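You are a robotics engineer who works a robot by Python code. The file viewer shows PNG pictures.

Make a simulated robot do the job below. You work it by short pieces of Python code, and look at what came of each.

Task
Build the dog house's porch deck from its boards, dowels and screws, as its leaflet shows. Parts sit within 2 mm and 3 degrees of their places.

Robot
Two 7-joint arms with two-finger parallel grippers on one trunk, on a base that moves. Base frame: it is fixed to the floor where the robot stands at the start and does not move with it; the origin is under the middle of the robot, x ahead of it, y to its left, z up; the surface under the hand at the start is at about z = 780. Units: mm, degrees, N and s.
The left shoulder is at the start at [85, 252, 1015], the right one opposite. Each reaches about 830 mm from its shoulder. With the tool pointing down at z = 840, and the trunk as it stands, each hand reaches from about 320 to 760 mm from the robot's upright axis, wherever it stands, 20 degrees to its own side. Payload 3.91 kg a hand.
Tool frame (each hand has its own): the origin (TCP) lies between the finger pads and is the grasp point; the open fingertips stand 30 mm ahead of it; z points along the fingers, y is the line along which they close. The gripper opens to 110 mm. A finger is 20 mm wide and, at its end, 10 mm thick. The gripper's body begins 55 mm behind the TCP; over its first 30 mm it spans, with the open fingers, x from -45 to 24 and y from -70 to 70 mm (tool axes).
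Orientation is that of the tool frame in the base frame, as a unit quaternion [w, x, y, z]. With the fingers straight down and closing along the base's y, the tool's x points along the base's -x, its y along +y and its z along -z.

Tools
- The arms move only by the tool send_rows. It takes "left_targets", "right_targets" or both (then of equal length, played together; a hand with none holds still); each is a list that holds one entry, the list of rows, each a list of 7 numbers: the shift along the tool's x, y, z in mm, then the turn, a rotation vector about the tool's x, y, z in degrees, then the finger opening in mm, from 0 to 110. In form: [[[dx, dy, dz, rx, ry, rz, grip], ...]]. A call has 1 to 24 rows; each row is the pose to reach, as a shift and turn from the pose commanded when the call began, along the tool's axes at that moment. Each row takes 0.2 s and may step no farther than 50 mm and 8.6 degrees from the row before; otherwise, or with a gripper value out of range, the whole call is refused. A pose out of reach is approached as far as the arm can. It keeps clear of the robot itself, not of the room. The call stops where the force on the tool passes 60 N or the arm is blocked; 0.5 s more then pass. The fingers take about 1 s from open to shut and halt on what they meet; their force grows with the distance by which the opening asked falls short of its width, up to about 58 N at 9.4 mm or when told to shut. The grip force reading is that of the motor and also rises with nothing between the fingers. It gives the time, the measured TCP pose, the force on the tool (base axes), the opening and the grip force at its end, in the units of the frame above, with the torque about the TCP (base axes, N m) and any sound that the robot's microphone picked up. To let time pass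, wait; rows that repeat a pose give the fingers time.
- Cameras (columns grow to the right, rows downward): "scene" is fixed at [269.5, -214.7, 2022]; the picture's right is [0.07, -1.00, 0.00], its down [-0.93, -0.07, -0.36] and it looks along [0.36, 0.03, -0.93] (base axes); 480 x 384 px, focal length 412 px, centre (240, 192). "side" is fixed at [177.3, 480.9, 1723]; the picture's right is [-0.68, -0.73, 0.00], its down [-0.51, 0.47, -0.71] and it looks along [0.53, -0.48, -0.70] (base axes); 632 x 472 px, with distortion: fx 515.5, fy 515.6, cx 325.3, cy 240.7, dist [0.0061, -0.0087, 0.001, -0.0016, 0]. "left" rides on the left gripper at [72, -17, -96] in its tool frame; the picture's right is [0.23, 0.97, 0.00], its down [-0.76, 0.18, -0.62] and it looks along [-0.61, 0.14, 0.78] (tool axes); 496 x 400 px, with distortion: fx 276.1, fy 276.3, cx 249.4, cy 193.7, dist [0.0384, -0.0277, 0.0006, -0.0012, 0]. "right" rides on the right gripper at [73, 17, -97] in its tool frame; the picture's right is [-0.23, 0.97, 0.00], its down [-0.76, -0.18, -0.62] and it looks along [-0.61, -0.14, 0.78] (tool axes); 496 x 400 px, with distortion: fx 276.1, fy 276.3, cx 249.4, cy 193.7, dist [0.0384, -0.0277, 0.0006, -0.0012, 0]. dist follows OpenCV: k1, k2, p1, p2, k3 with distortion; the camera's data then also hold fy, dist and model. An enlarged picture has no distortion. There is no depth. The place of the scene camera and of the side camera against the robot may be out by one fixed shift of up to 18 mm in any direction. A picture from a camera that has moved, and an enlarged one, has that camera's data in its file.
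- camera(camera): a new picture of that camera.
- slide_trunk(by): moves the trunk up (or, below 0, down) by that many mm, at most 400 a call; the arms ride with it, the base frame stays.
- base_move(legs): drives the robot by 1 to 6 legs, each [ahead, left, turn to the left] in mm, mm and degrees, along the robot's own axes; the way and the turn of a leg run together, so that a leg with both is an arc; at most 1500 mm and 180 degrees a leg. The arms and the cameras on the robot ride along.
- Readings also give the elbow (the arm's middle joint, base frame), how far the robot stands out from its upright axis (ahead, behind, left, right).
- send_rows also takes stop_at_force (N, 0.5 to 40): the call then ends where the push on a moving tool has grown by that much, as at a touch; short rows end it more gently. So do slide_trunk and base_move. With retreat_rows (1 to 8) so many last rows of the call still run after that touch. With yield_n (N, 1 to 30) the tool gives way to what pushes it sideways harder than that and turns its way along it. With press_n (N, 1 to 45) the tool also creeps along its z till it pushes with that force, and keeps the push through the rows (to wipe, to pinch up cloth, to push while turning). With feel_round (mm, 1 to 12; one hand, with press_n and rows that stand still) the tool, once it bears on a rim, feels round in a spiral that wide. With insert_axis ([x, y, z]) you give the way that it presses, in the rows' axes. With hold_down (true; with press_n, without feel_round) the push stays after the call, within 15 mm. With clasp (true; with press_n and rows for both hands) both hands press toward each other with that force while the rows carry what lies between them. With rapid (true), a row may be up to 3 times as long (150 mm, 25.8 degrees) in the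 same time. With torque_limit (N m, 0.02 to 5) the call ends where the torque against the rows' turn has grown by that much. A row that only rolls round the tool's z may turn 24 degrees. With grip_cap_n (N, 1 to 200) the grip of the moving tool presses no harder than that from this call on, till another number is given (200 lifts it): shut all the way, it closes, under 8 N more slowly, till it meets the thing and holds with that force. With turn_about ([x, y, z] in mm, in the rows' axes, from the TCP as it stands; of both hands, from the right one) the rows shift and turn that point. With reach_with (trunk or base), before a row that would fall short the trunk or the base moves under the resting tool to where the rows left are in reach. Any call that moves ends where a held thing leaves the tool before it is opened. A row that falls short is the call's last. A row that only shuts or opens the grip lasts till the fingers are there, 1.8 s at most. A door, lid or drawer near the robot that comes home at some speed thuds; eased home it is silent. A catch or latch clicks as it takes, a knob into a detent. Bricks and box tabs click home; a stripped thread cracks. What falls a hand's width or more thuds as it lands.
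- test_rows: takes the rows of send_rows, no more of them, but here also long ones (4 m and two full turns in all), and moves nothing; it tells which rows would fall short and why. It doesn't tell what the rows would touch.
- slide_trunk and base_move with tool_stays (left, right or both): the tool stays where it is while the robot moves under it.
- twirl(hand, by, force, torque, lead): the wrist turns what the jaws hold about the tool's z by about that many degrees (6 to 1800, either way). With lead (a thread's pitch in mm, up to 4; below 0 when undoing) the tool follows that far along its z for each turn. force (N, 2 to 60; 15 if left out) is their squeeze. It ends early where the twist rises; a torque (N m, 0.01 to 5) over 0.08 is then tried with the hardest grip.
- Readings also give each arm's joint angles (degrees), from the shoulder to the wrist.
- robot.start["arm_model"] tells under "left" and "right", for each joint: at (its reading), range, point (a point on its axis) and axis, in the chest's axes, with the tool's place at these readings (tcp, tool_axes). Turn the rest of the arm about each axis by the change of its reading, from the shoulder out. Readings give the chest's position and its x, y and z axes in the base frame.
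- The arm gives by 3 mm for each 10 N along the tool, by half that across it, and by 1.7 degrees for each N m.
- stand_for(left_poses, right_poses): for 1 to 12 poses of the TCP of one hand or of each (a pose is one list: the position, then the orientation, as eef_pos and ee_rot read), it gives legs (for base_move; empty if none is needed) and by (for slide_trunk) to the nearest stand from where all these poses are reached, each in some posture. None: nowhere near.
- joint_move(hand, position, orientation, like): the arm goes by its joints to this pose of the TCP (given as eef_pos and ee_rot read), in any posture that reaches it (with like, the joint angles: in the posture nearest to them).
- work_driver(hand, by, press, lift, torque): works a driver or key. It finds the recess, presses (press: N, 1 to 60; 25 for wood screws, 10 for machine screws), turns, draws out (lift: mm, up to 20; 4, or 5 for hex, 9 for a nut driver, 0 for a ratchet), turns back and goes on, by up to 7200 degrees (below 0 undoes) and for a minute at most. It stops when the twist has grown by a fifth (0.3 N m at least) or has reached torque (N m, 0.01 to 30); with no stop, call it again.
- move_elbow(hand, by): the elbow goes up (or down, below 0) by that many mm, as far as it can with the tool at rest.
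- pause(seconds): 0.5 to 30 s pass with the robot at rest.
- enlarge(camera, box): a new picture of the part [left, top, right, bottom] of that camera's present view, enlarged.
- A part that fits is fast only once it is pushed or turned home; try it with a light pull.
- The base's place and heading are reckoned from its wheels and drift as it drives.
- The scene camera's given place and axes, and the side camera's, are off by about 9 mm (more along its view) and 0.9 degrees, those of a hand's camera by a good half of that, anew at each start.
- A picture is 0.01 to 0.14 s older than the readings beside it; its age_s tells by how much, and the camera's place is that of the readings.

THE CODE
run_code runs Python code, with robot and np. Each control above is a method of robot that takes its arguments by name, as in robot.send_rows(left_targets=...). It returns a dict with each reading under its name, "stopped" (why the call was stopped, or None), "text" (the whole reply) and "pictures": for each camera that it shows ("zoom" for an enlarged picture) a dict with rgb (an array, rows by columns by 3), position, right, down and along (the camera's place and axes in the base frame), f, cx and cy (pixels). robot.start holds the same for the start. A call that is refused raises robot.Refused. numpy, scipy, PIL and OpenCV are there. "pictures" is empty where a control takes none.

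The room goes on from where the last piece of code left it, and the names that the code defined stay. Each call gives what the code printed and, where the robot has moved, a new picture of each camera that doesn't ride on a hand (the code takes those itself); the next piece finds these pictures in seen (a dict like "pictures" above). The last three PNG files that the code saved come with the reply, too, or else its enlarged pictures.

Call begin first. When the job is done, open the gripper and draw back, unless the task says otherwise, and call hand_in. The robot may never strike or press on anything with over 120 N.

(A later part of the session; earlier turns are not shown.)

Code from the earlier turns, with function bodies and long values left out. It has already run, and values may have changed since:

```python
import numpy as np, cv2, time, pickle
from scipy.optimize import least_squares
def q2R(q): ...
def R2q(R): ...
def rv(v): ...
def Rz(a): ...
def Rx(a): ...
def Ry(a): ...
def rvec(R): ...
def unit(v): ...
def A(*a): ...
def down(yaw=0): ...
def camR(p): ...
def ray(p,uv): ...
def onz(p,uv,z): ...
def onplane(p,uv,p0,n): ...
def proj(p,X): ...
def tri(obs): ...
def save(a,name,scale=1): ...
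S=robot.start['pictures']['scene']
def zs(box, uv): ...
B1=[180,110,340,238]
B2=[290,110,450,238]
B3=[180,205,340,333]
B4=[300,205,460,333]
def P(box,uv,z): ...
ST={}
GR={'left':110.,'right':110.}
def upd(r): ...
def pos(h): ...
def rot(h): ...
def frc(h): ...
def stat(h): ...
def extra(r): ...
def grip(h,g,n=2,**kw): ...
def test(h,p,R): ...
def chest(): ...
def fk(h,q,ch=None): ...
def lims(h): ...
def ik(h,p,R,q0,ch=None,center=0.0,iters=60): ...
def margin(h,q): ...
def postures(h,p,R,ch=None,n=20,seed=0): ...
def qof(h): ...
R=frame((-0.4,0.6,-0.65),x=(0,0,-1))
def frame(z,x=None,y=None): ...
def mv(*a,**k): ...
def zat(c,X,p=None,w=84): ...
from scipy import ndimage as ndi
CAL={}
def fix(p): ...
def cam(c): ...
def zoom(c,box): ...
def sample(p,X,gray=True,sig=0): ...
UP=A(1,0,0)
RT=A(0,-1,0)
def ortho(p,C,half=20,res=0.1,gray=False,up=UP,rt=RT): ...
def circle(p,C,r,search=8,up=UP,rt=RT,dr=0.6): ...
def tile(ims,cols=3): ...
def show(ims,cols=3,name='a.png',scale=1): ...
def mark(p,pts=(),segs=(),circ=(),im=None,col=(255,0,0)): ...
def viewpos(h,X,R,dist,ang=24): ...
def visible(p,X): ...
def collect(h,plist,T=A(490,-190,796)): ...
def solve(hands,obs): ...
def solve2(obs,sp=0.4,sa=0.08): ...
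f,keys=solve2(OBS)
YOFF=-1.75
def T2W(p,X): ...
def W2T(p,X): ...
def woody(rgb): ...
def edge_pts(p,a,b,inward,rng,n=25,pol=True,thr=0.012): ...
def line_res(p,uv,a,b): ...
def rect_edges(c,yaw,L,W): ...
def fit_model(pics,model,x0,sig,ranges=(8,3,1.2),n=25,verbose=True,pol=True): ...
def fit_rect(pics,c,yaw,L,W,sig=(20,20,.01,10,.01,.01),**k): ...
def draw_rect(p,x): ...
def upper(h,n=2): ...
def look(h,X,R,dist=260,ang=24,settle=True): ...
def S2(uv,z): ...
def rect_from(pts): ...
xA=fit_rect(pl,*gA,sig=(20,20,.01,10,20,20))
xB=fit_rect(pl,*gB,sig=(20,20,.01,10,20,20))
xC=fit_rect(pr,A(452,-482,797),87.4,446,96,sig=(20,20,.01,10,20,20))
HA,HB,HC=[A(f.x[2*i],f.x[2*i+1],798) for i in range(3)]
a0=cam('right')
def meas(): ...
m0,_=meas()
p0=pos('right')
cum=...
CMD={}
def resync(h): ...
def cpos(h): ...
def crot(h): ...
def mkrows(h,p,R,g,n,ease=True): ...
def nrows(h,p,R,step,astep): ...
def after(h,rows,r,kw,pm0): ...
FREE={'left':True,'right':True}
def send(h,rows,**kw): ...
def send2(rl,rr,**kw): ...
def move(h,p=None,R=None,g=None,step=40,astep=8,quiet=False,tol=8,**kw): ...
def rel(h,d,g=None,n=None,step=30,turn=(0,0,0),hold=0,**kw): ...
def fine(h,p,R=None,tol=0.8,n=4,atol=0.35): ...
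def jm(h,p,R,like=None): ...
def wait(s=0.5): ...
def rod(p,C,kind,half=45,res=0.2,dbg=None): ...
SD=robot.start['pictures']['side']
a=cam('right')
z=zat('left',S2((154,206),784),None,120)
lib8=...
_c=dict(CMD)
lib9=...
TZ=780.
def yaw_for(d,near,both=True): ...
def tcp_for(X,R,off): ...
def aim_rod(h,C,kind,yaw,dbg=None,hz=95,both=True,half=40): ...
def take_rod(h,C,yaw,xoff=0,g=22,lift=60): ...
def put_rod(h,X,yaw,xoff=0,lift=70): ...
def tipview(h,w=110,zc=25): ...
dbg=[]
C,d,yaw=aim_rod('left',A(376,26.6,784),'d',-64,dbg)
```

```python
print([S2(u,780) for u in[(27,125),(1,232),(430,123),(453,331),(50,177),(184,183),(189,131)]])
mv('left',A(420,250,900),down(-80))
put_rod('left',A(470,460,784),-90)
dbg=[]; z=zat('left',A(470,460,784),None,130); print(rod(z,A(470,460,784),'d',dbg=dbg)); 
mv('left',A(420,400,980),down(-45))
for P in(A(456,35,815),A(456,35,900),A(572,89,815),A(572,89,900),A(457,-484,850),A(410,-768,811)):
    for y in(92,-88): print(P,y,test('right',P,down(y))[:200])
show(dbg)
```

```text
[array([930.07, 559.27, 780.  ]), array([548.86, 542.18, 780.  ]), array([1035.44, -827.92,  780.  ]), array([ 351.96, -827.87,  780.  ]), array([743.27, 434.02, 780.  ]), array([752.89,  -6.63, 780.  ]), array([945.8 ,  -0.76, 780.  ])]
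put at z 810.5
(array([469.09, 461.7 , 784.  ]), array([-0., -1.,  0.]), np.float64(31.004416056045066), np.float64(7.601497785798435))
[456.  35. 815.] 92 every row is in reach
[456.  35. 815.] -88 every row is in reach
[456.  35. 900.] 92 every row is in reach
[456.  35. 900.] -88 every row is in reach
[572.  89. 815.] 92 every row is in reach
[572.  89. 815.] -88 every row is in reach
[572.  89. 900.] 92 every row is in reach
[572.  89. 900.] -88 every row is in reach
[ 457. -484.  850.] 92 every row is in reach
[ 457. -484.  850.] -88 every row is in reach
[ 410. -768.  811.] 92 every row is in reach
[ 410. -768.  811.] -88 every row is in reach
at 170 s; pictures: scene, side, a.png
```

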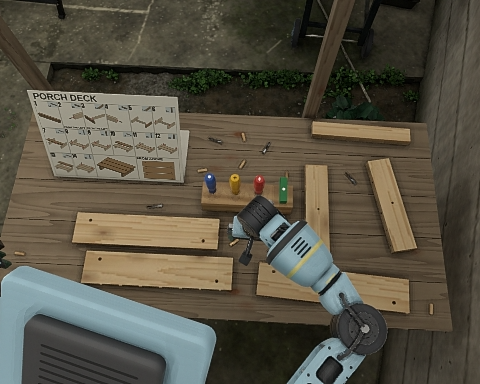

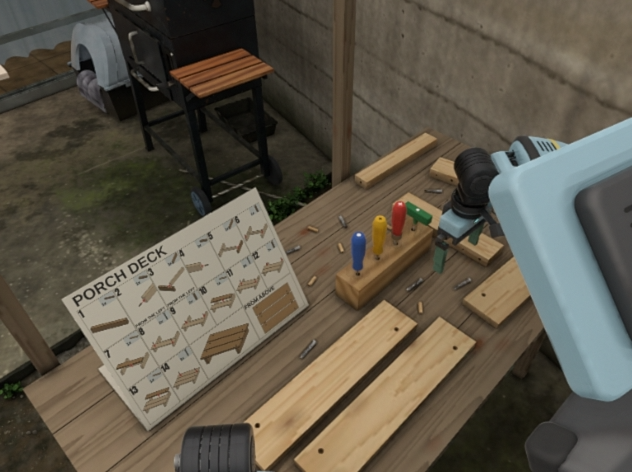

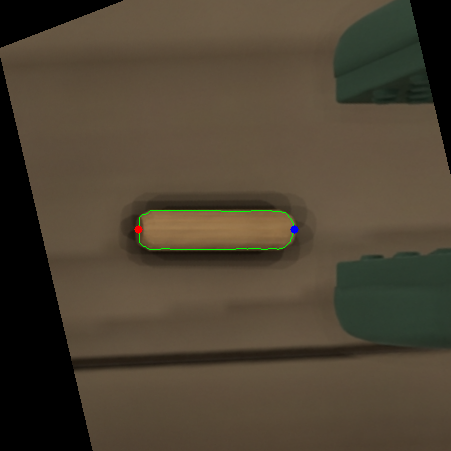

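```python
def take_board(h,c,yaw,ztip,gopen,lift=60,xoff=0,above=45):
    R=down(yaw); P=tcp_for(c,R,[xoff,0,0]); P[2]=c[2]+30+above
    mv(h,P,R,g=gopen); P[2]=c[2]+30+6; mv(h,P,R,step=25); fine(h,P,R,tol=1.0,n=3)
    r=rel(h,A(0,0,ztip+30-cpos(h)[2]),step=4,stop_at_force=5)
    if r['stopped']: stat(h); raise RuntimeError('touched on the way down')
    grip(h,0,3); print('gripped w',ST[h+'_width'],'F',frc(h),pos(h))
    if lift:
        rel(h,A(0,0,12),n=4); rel(h,A(0,0,lift-12),step=20); wait(); print('lifted w',ST[h+'_width'],'F',frc(h),'T',ST[h+'_wrist_torque'])
mv('right',A(480,-100,930),down(60))
take_board('right',A(456.3,34.8,798),92.7,783.5,108,lift=70)
show([cam('right')],scale=1.5)
```

```text
gripped w 94.5 F [0.7 0.7 2.4] [454.1  35.  813. ]
lifted w 94.5 F [-0.3  0.  -2.5] T [-0.02, -0.01, 0.0]
at 181 s; pictures: scene, side, a.png
```

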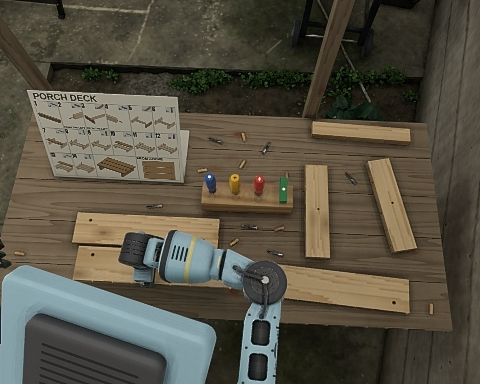

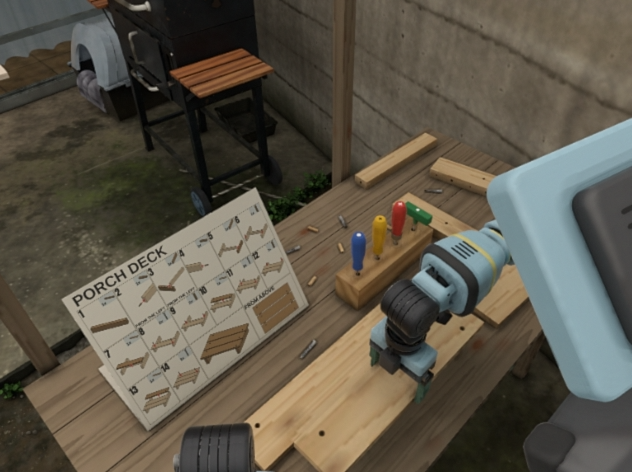

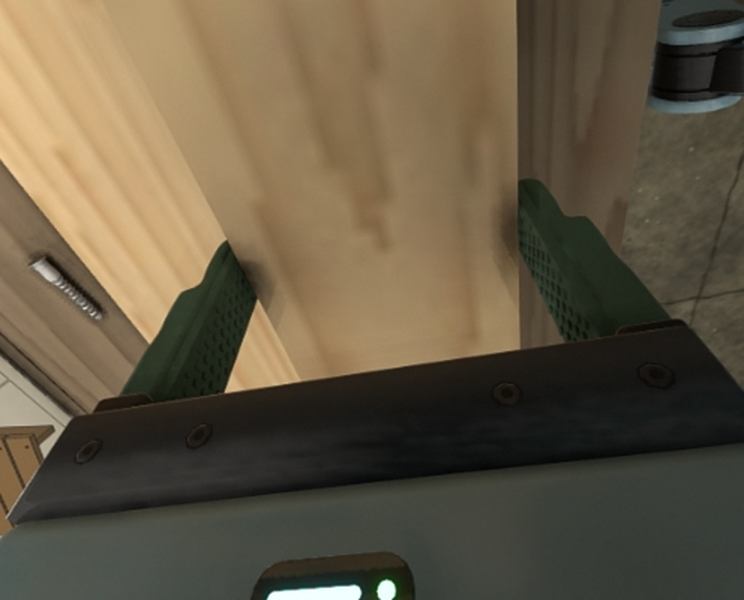

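```python
Rl=Rx(-80)@down(-90)
print(test('right',A(480,-100,1090),down(90)),test('left',A(480,270,920),Rl))
mv('right',A(480,-100,1090),down(90)); stat('right')
mv('left',A(450,330,960),down(-90),g=110)
mv('left',A(480,270,920),Rl); wait(); stat('left')
a=cam('left'); z=zat('left',A(480,60,1057),a,160)
show([a,z],scale=1.5)
```

```text
every row is in reach every row is in reach
right p [ 477.6 -100.9 1090. ] z [0.0, -0.0, -1.0] y [-1.0, -0.008, 0.0] F [-0.2  0.4 -4.4] T [0.03, 0.0, 0.02] w 94.5 g 57.3 q [133.5, 27.4, -83.0, 98.2, 105.9, -101.7, -17.2] elb [363.7, -376.8, 1208.8]
left p [480.4 270.4 918.4] z [-0.001, -0.985, -0.172] y [1.0, -0.001, 0.001] F [ 0.1 -0.8 -0.9] T [0.0, -0.03, -0.01] w 110.2 g 0.0 q [86.2, 67.9, -76.4, 91.4, 164.0, -64.7, -103.2] elb [200.5, 548.4, 1044.3]
at 189 s; pictures: scene, side, a.png
```

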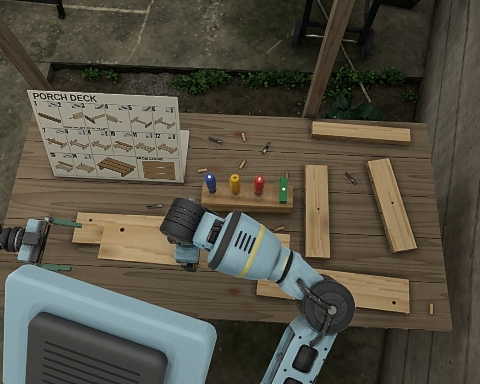

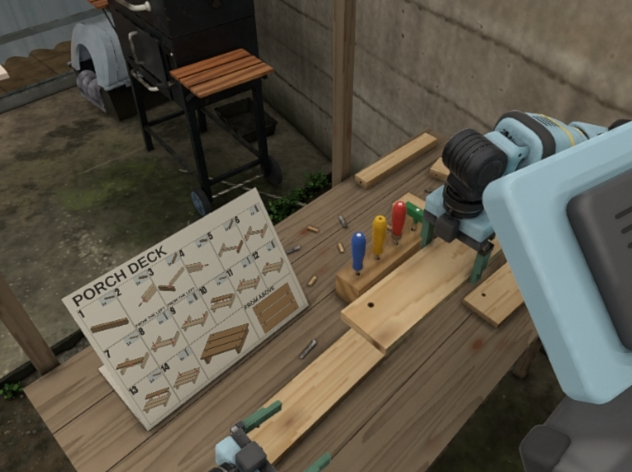

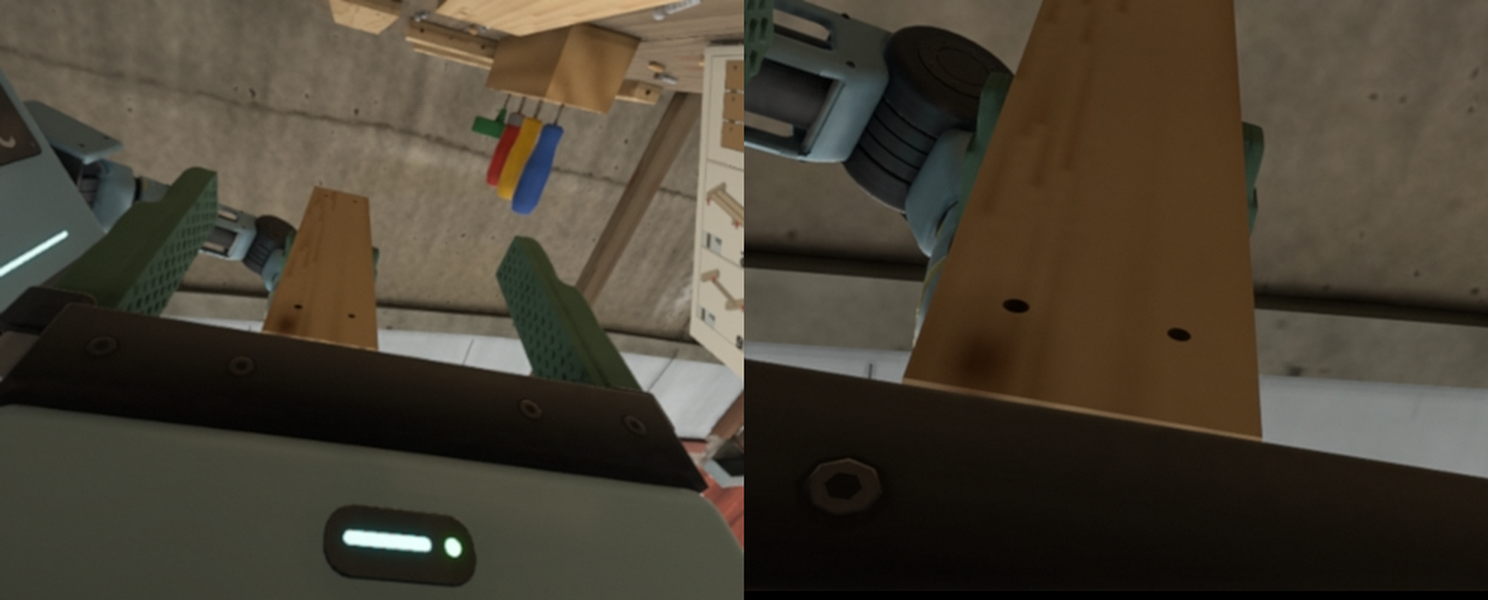

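```python
zb=pos('right')[2]-33.0
P1=onz(z,A(1015-744,305)/1.5,zb); P2=onz(z,A(1179-744,334)/1.5,zb); print(P1,P2,pos('right'))
print([onz(z,A(u-744,v)/1.5,zb) for u,v in[(903,378),(1262,436),(1040,0),(1235,0)]])
z1=zat('left',(P1+P2)/2,a,84); show([z1],scale=2.5,name='b.png')
for P_ in(P1,P2): print(circle(z1,P_,4.1,3,up=UP,rt=RT))
mv('left',A(450,330,960),down(-90)); mv('left',A(420,400,980),down(-45))
def put_board(h,c,yaw,ztip,gopen,xoff=0,lift=60,margin=9,force=4):
    R=down(yaw); P=tcp_for(c,R,[xoff,0,0]); P[2]=max(ztip+30+45,0); mv(h,P,R)
    P[2]=ztip+30+margin; mv(h,P,R,step=20); fine(h,P,R,tol=1,n=2)
    r=rel(h,A(0,0,-margin-5),n=margin+5,stop_at_force=force); print('set down',r['stopped'] is not None,pos(h),frc(h))
    if not r['stopped']: raise RuntimeError('no touch')
    if gopen is not None:
        grip(h,gopen,2); rel(h,A(0,0,20),n=4); rel(h,A(0,0,lift-20),step=25)
mv('right',A(457,-400,920),down(88.9))
put_board('right',A(457,-484,0),88.9,801,108)
```

```text
[ 451.58   74.28 1057.4 ] [ 500.28   74.67 1057.4 ] [ 477.8 -100.6 1090.4]
[array([ 428.16,  118.85, 1057.4 ]), array([ 523.45,  118.7 , 1057.4 ]), array([ 429.28, -203.98, 1057.4 ]), array([ 527.39, -270.67, 1057.4 ])]
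(array([ 451.82,   74.59, 1057.4 ]), np.float64(3.8844863086171815), 0.048962424495303164, np.float64(0.9722222222222222))
(array([ 500.19,   74.9 , 1057.4 ]), np.float64(3.57420456795065), 0.06334396310183345, np.float64(0.9305555555555556))
set down True [ 455.1 -485.7  830.2] [-1.8 -0.8 -1.9]
at 206 s; pictures: scene, side, b.png
```

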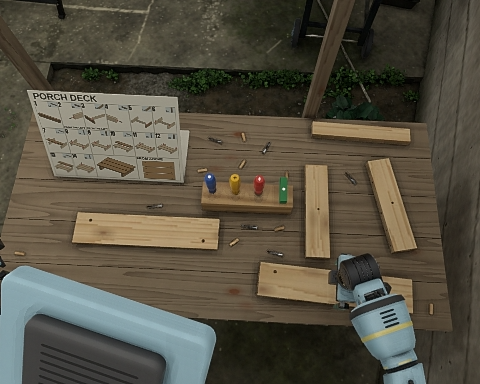

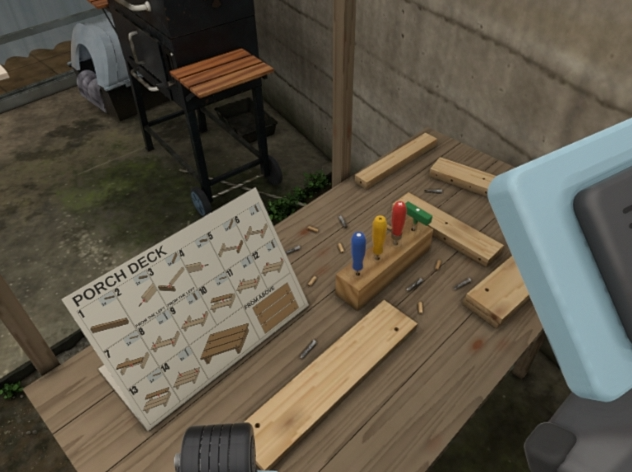

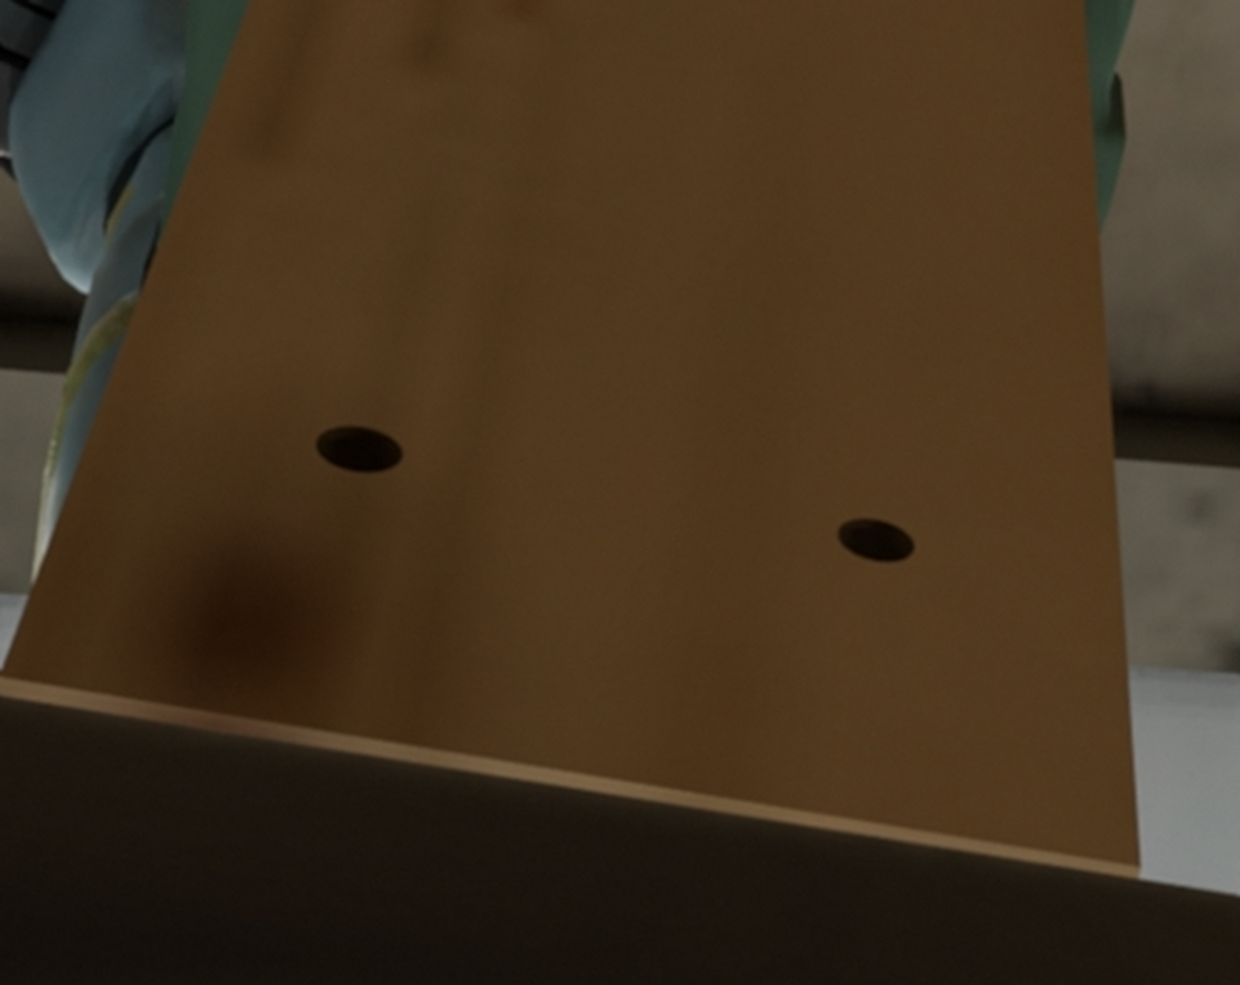

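```python
mv('right',A(520,-100,920),down(92))
take_board('right',A(572.5,89.5,798),92.8,783.5,108,lift=85)
mv('right',A(470,-100,905),down(90)); mv('right',A(457,-400,905),down(88.9))
put_board('right',A(457,-484,0),88.9,819,108)
dbg=[]
mv('right',A(430,-620,930),down(10))
stat('right')
C,d,yaw=aim_rod('right',A(408,-768,784),'d',0,dbg,hz=110); print(C,d,yaw); stat('right'); print(ST['stands out'])
show(dbg+[cam('right')])
```

```text
gripped w 94.5 F [ 0.8 -0.6  0.2] [569.4  88.7 812.3]
lifted w 94.5 F [-0.1 -0.1 -2.8] T [0.01, -0.01, 0.03]
set down True [ 453.8 -484.2  848.5] [ 0.5  0.1 -2.5]
right p [ 429.2 -621.1  931.1] z [-0.001, -0.006, -1.0] y [-0.173, 0.985, -0.006] F [0.4 0.1 0. ] T [0.02, 0.0, 0.04] w 108.5 g 0.1 q [100.2, 84.8, -72.2, 83.7, 88.0, -90.6, -11.4] elb [122.6, -577.6, 1124.0]
Traceback (most recent call last):
  File "code31", line 9, in <module>
    C,d,yaw=aim_rod('right',A(408,-768,784),'d',0,dbg,hz=110); print(C,d,yaw); stat('right'); print(ST['stands out'])
            ~~~~~~~^^^^^^^^^^^^^^^^^^^^^^^^^^^^^^^^^^^^^^^^^^
RuntimeError: rod not found
at 237 s; pictures: scene, side, 459_zoom.png
```

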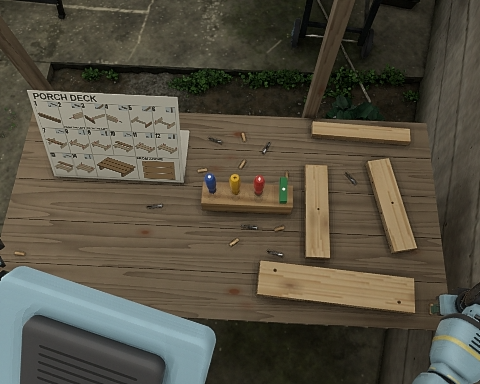

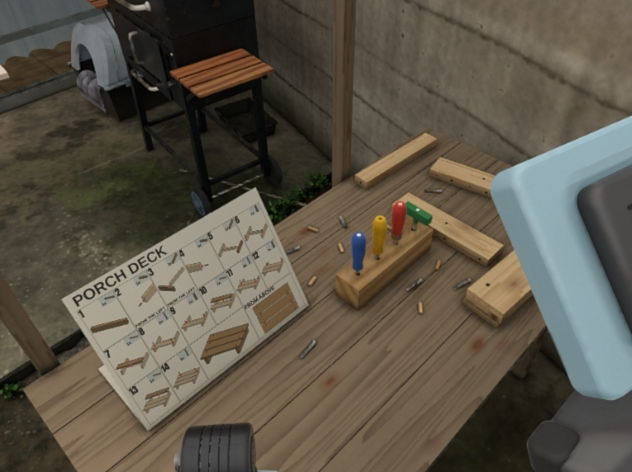

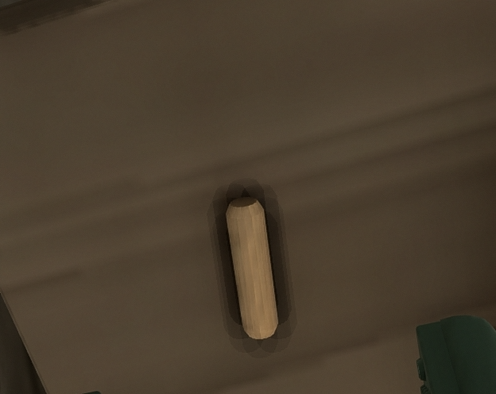

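```python
lib8=lib8.replace("if kind=='d': m=(r>b*1.85)&(r>g*1.27)&(r>np.median(r[r>5])*0.8)","tb=(r>5)&(r>g); mr=np.median(r[tb]); mq=np.median(r[tb]/(b[tb]+1))\n    if kind=='d': m=(r>g*1.1)&((r>mr*1.3)|((r/(b+1)>mq*1.14)&(r>mr*0.8)))")
lib8=lib8.replace("else: m=(b>r*0.8)&(r>30)&(g<r*1.12)","else: m=(r/(b+1)<mq*0.8)&(r>30)&(g<r*1.12)")
def reexec(s):
    c=dict(CMD); exec(s,globals()); CMD.update(c)
reexec(lib8)
dbg=[]
C,d,yaw=aim_rod('right',A(408,-768,784),'d',0,dbg,hz=110); print(C,d,yaw); stat('right'); print(ST['stands out'])
take_rod('right',C,yaw,lift=100)
dbg.append(tipview('right'))
mv('right',A(400,-400,920),down(0)); mv('right',A(390,-215,920),down(0))
put_rod('right',A(385,-215,784),0)
z=zat('right',A(385,-215,784),None,130); print(rod(z,A(385,-215,784),'d',dbg=dbg))
show(dbg)
```

```text
[ 424.47 -769.91  784.  ] [-1.   0.1  0. ] -5.608000855296226
right p [ 409.3 -765.6  895. ] z [0.002, -0.002, -1.0] y [0.0, 1.0, -0.002] F [-0.4 -0.1  0.2] T [0.01, 0.03, 0.02] w 44.1 g 0.1 q [101.0, 75.7, -75.3, 41.7, 88.2, -86.1, -34.4] elb [175.4, -566.2, 1106.4]
[477.0, 293.0, 640.0, 822.0]
took right touch z 810.9 w 5.8 5.8 g 58.0 F [0.1 0.2 0.6]
put at z 809.9
(array([ 384.9 , -213.72,  784.  ]), array([-1.,  0.,  0.]), np.float64(31.41993201277564), np.float64(7.4844210326229135))
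at 260 s; pictures: scene, side, a.png
```

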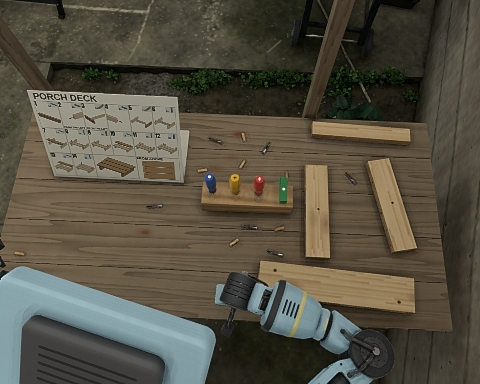

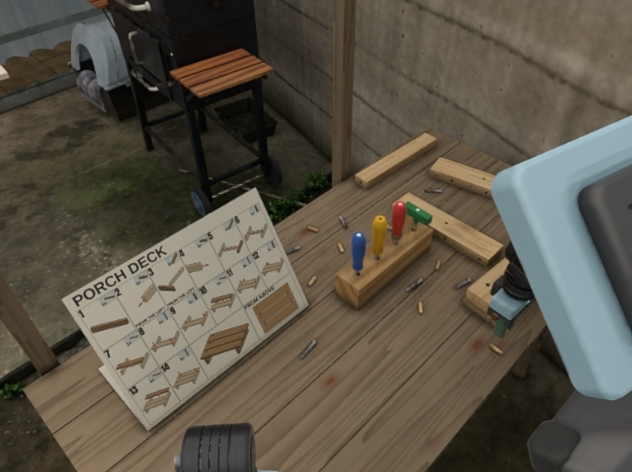

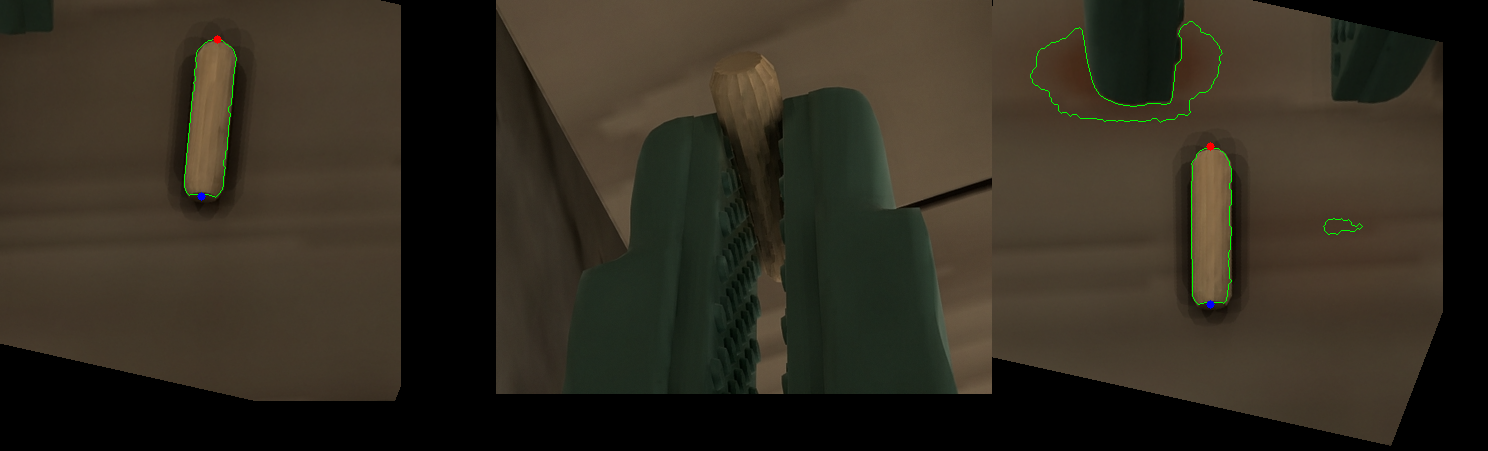

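```python
def corner(x,i,j): return np.array(x[:3])+A(0,0,1)+Rz(x[3])@A(i*220,j*48,0)
pairs=[(zs(B3,(243,167)),A(567,-182,784)),(zs(B3,(428,217)),A(544.7,-309.7,784)),(zs(B1,(447,533)),A(623.5,-318.2,784)),(zs(B4,(591,468)),A(424.5,-769.9,784)),
(zs(B3,(358,258)),corner(xC,1,-1)),(zs(B3,(344,403)),corner(xC,1,1)),(zs(B4,(489,336)),corner(xC,-1,-1)),(zs(B4,(493,485)),corner(xC,-1,1)),
(zs(B3,(177,63)),corner(xA,-1,-1)),(zs(B3,(169,199)),corner(xA,-1,1)),(zs(B3,(238,237)),corner(xB,-1,-1)),(zs(B3,(232,383)),corner(xB,-1,1)),
((78,212),corner(xA,1,-1)),((72,241),corner(xA,1,1)),((87,251),corner(xB,1,-1)),((154,206.5),A(655.8,82.2,784)),((157,298.5),A(375.5,27,784))]
S['hand']='scene'
def rs(x):
    CAL['scene']=x; fix(S); return np.r_[np.concatenate([proj(S,X)[0]-u for u,X in pairs]),x/A(9,9,20,1,1,1)*0.4]
g=least_squares(rs,np.zeros(6),loss='soft_l1',f_scale=0.4); rs(g.x); print(g.x,np.abs(g.fun).max())
print('cross',[P(B2,u,808) for u in [(102,52),(540,86),(542,143),(100,108)]]) if callable(P) else None
Pz=lambda b,u,z: onz(S,zs(b,u),z)
for n,b,u in [('s',B1,(160,137)),('s',B1,(388,170)),('s',B2,(274,308)),('d',B1,(287,121)),('d',B1,(281,245)),('d',B1,(100,271)),('d',B1,(481,293))]: print(n,Pz(b,u,784))
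mv('right',A(520,-230,1010),down(0),g=110)
look('right',A(720,-220,880),Ry(-25)@down(0),330); r1=upper('right',1)[0]; stat('right')
look('right',A(720,-220,880),Ry(-5)@down(20),330); r2=upper('right',1)[0]; stat('right')
show([r1,r2],scale=1.6)
```

```text
[ 6.84  6.62 -3.65 -0.41 -0.25 -1.54] 1.2749873033463928
s [908.64 -83.25 784.  ]
s [ 898.11 -255.45  784.  ]
s [ 814.32 -538.52  784.  ]
d [ 931.57 -176.73  784.  ]
d [ 829.15 -181.92  784.  ]
d [795.39 -52.65 784.  ]
d [ 805.46 -330.06  784.  ]
right p [ 579.  -206.9 1040.6] z [0.422, -0.003, -0.907] y [-0.001, 1.0, -0.004] F [ 0.6 -0.5 -0.5] T [0.0, -0.02, 0.0] w 109.9 g 0.0 q [116.9, 42.2, -76.2, 103.2, 71.2, -90.9, 58.5] elb [331.4, -451.0, 1137.9]
right p [ 641.2 -229.4 1077.9] z [0.087, 0.001, -0.996] y [-0.342, 0.939, -0.029] F [ 0.  -0.3 -0.4] T [0.02, 0.05, 0.0] w 109.9 g 0.0 q [123.7, 27.2, -76.4, 62.9, 84.8, -103.4, 15.3] elb [368.4, -377.2, 1176.9]
at 265 s; pictures: scene, side, a.png
```

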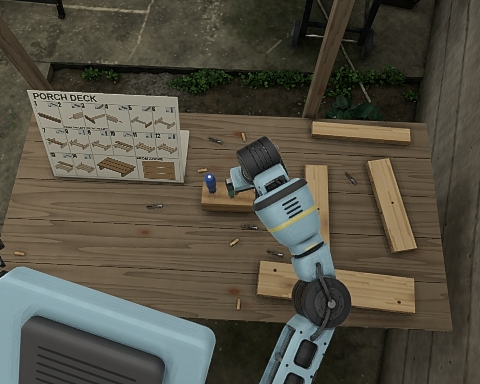

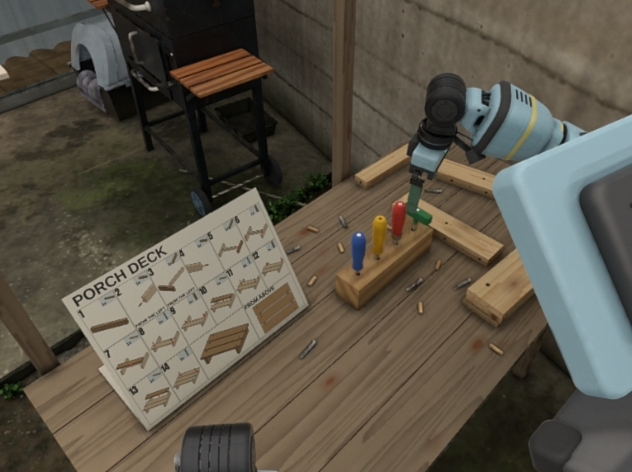

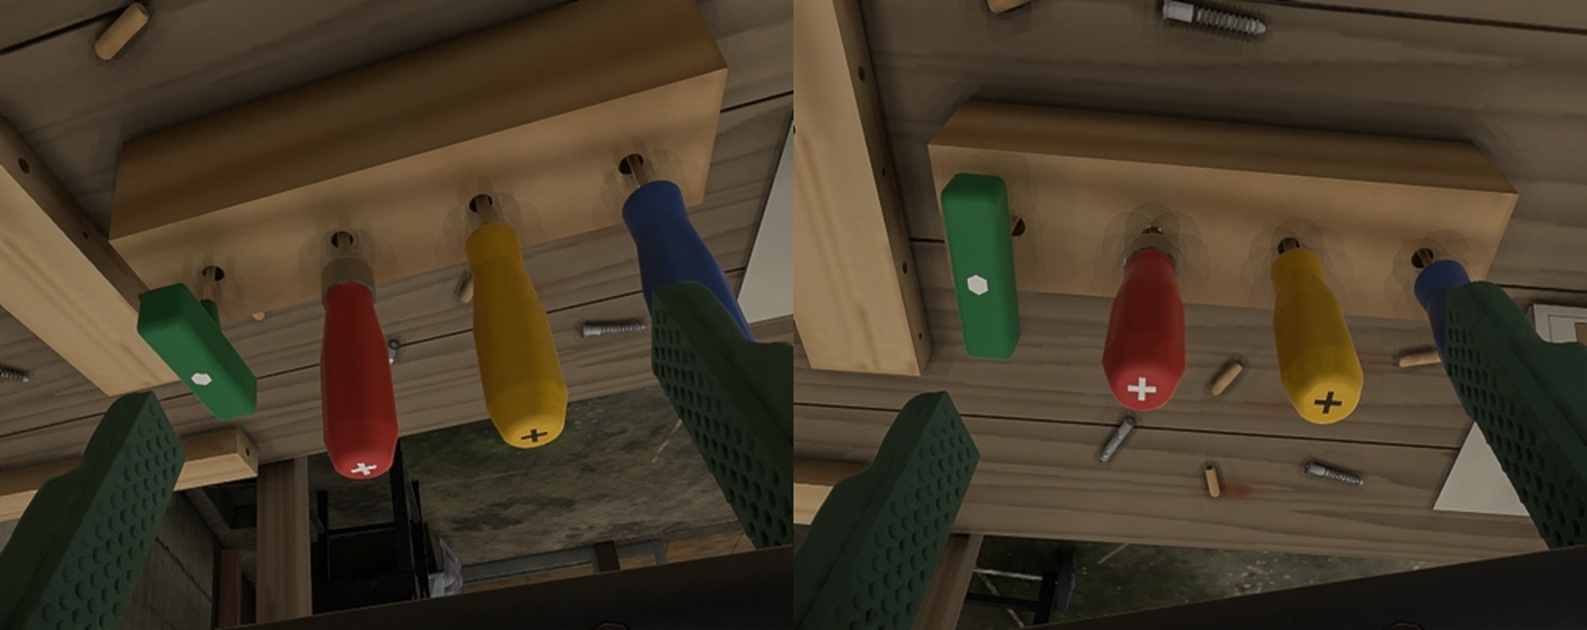

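```python
def t2(u1,u2): return tri([(r1,A(*u1)/1.6),(r2,A(u2[0]-793.6,u2[1])/1.6)])
for n,u1,u2 in[('green',(202,379),(977,285)),('red',(363,468),(1142,388)),('yellow',(534,435),(1328,403)),('rackFR',(110,238),(929,144)),('rackFL',(728,69),(1518,192)),('rackFRb',(124,143),(968,100)),('holeG',(213,274),(1016,226)),('holeB',(631,164),(1423,258)),('holeY',(481,203),(1288,246))]:
    print(n,t2(u1,u2))
print('blue',onz(S,zs(B1,(132,300)),980),'yellow',onz(S,zs(B1,(247,304)),980))
print('rack back',[onz(r2,A(u-793.6,v)/1.6,840) for u,v in[(1060,297),(1380,312)]])
print('leaflet',[onz(r2,A(u-793.6,v)/1.6,781) for u,v in[(1434,511),(1532,305)]])
print('leaflet top',tri([(S,(178,97)),(SD,(256,188))]),tri([(S,(27,91)),(SD,(62,298))]),tri([(S,(184,183)),(SD,(308,310))]))
```

```text
green (array([ 702.36, -312.52,  916.38]), array([0.01, 0.01]))
red (array([ 701.25, -240.15,  976.4 ]), array([0.22, 0.22]))
yellow (array([ 699.28, -171.96,  975.85]), array([0.24, 0.24]))
rackFR (array([ 672.83, -347.66,  847.86]), array([0.13, 0.13]))
rackFL (array([657.24, -74.66, 852.77]), array([0.32, 0.32]))
rackFRb (array([ 670.92, -345.61,  784.29]), array([0.41, 0.41]))
holeG (array([ 704.15, -309.58,  852.39]), array([0.8, 0.8]))
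holeB (array([ 695.19, -106.51,  850.59]), array([0.36, 0.36]))
holeY (array([ 697.96, -174.81,  850.79]), array([0.1, 0.1]))
blue [ 693.87 -101.34  980.  ] yellow [ 698.17 -171.38  980.  ]
rack back [array([ 747.59, -289.51,  840.  ]), array([ 733.46, -113.84,  840.  ])]
leaflet [array([940.61,  12.48, 781.  ]), array([747.37,   3.16, 781.  ])]
leaflet top (array([ 901.09,    8.93, 1041.99]), array([2.11, 2.11])) (array([ 875.73,  429.21, 1049.17]), array([4.03, 4.03])) (array([752.77,   3.84, 765.17]), array([0.7, 0.7]))
at 265 s; pictures: none, as the robot has not moved
```

```python
mv('right',A(450,-330,1000),down(20))
mv('right',A(200,-450,950),down(40))
R=frame((0.45,0.35,-0.82),x=(-0.8,-0.6,0))
print(test('right',A(190,-450,700),R))
mv('right',A(170,-460,800),R); mv('right',A(190,-450,700),R); stat('right')
u=cam('right'); save(np.clip(u['rgb'][::-1,::-1]*1.5,0,255),'a.png',2)
```

```text
!! move right stopped: None err 57.1 4.0 | right hand out of reach, approached as far as the arm can: row 7 (row 7: joint 4 at its end (1 is at the shoulder); short by 8.0 mm and 1.0 degrees) / right joints allow a turn about the tool's z of: [170.0, -170.0]
Traceback (most recent call last):
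  File "code35", line 3, in <module>
    mv('right',A(200,-450,950),down(40))
    ~~^^^^^^^^^^^^^^^^^^^^^^^^^^^^^^^^^^
RuntimeError: move failed
at 269 s; pictures: scene, side
```

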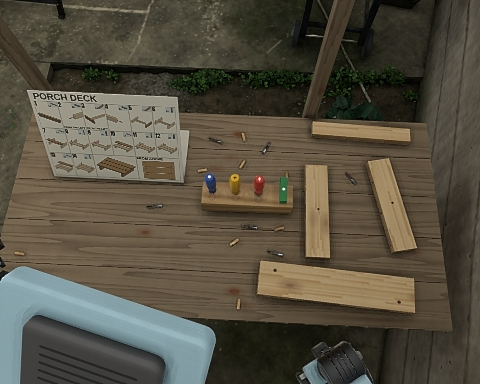

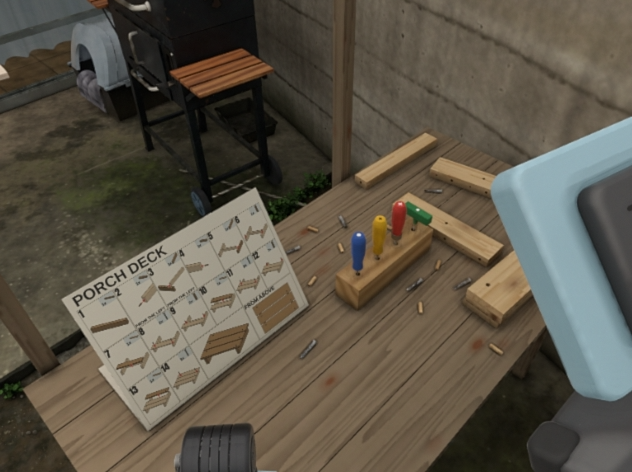

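```python
stat('right')
R=frame((0.4,0.3,-0.87),x=(-0.8,-0.6,0))
for p in(A(200,-480,800),A(200,-480,700)): print(test('right',p,R), ik('right',p,R,qof('right')))
mv('right',A(220,-480,850),down(40))
mv('right',A(200,-480,780),R); mv('right',A(200,-480,690),R); stat('right')
u=cam('right'); save(np.clip(u['rgb'][::-1,::-1]*1.5,0,255),'a.png',2)
```

```text
right p [ 250.6 -425.7  960.7] z [-0.001, 0.002, -1.0] y [-0.588, 0.809, 0.002] F [0.4 0.  0.3] T [0.03, 0.0, 0.0] w 109.9 g 0.0 q [107.4, 110.0, -76.9, 144.1, 95.1, -89.3, -1.6] elb [-19.3, -577.3, 1151.6]
every row is in reach (array([ 109.48,  129.79, -122.28,  128.22,   96.69,  -35.07,  -53.8 ]), np.float64(1.5470213102586836e-06), array([-129.32, -524.07, 1140.22]))
every row is in reach (array([ 107.24,  110.97, -141.28,  115.42,  108.32,  -10.69,  -65.61]), np.float64(0.00038990127147040974), array([ -39.56, -569.58, 1124.27]))
right p [ 201.6 -482.4  690.9] z [0.402, 0.296, -0.866] y [-0.597, 0.802, -0.003] F [-0.1  0.2  0.5] T [0.0, 0.01, 0.0] w 109.9 g 0.1 q [115.4, 112.1, -148.1, 113.1, 105.0, -12.6, -64.2] elb [-46.2, -568.7, 1110.5]
at 273 s; pictures: scene, side, a.png
```

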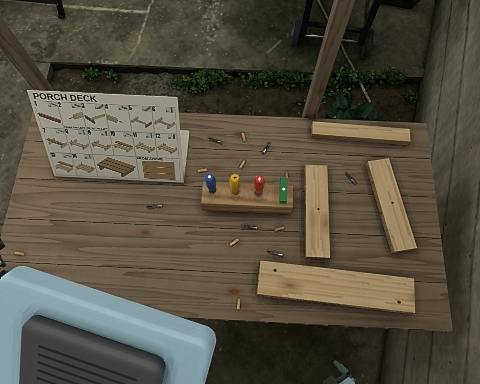

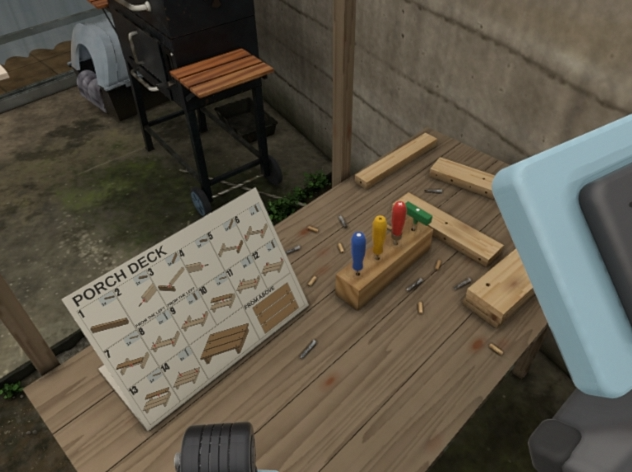

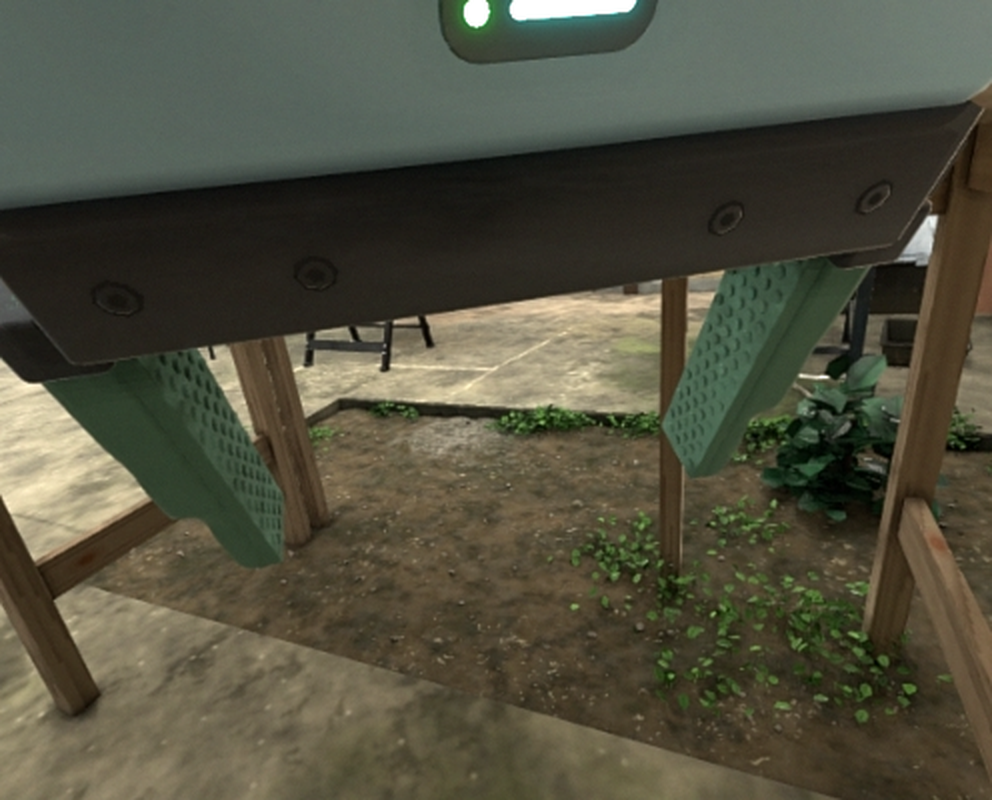

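```python
mv('right',A(200,-480,790),R); mv('right',A(230,-490,870),down(40)); mv('right',A(380,-450,980),down(20)); stat('right')
dbg=[]
mv('left',A(560,200,950),down(-70))
C,d,yaw=aim_rod('left',A(655.8,82.2,784),'s',-78,dbg,hz=100,both=True); print(C,d,yaw)
take_rod('left',C,yaw,xoff=0)
dbg.append(tipview('left'))
print('tip along tool x:',d@down(yaw)[:,0])
show(dbg)
```

```text
right p [ 382.4 -449.3  979.8] z [-0.006, -0.003, -1.0] y [-0.343, 0.939, -0.001] F [ 0.1  0.2 -0.3] T [-0.02, -0.01, -0.03] w 109.9 g 0.2 q [94.6, 87.4, -60.0, 119.3, 92.8, -97.4, 11.7] elb [107.2, -581.5, 1130.3]
[656.67  82.53 784.  ] [-0.18  0.98 -0.  ] -79.5000416252662
took left touch z 811.2 w 5.1 5.1 g 58.1 F [-0.7 -0.2  0.1]
tip along tool x: 1.0
at 290 s; pictures: scene, side, a.png
```

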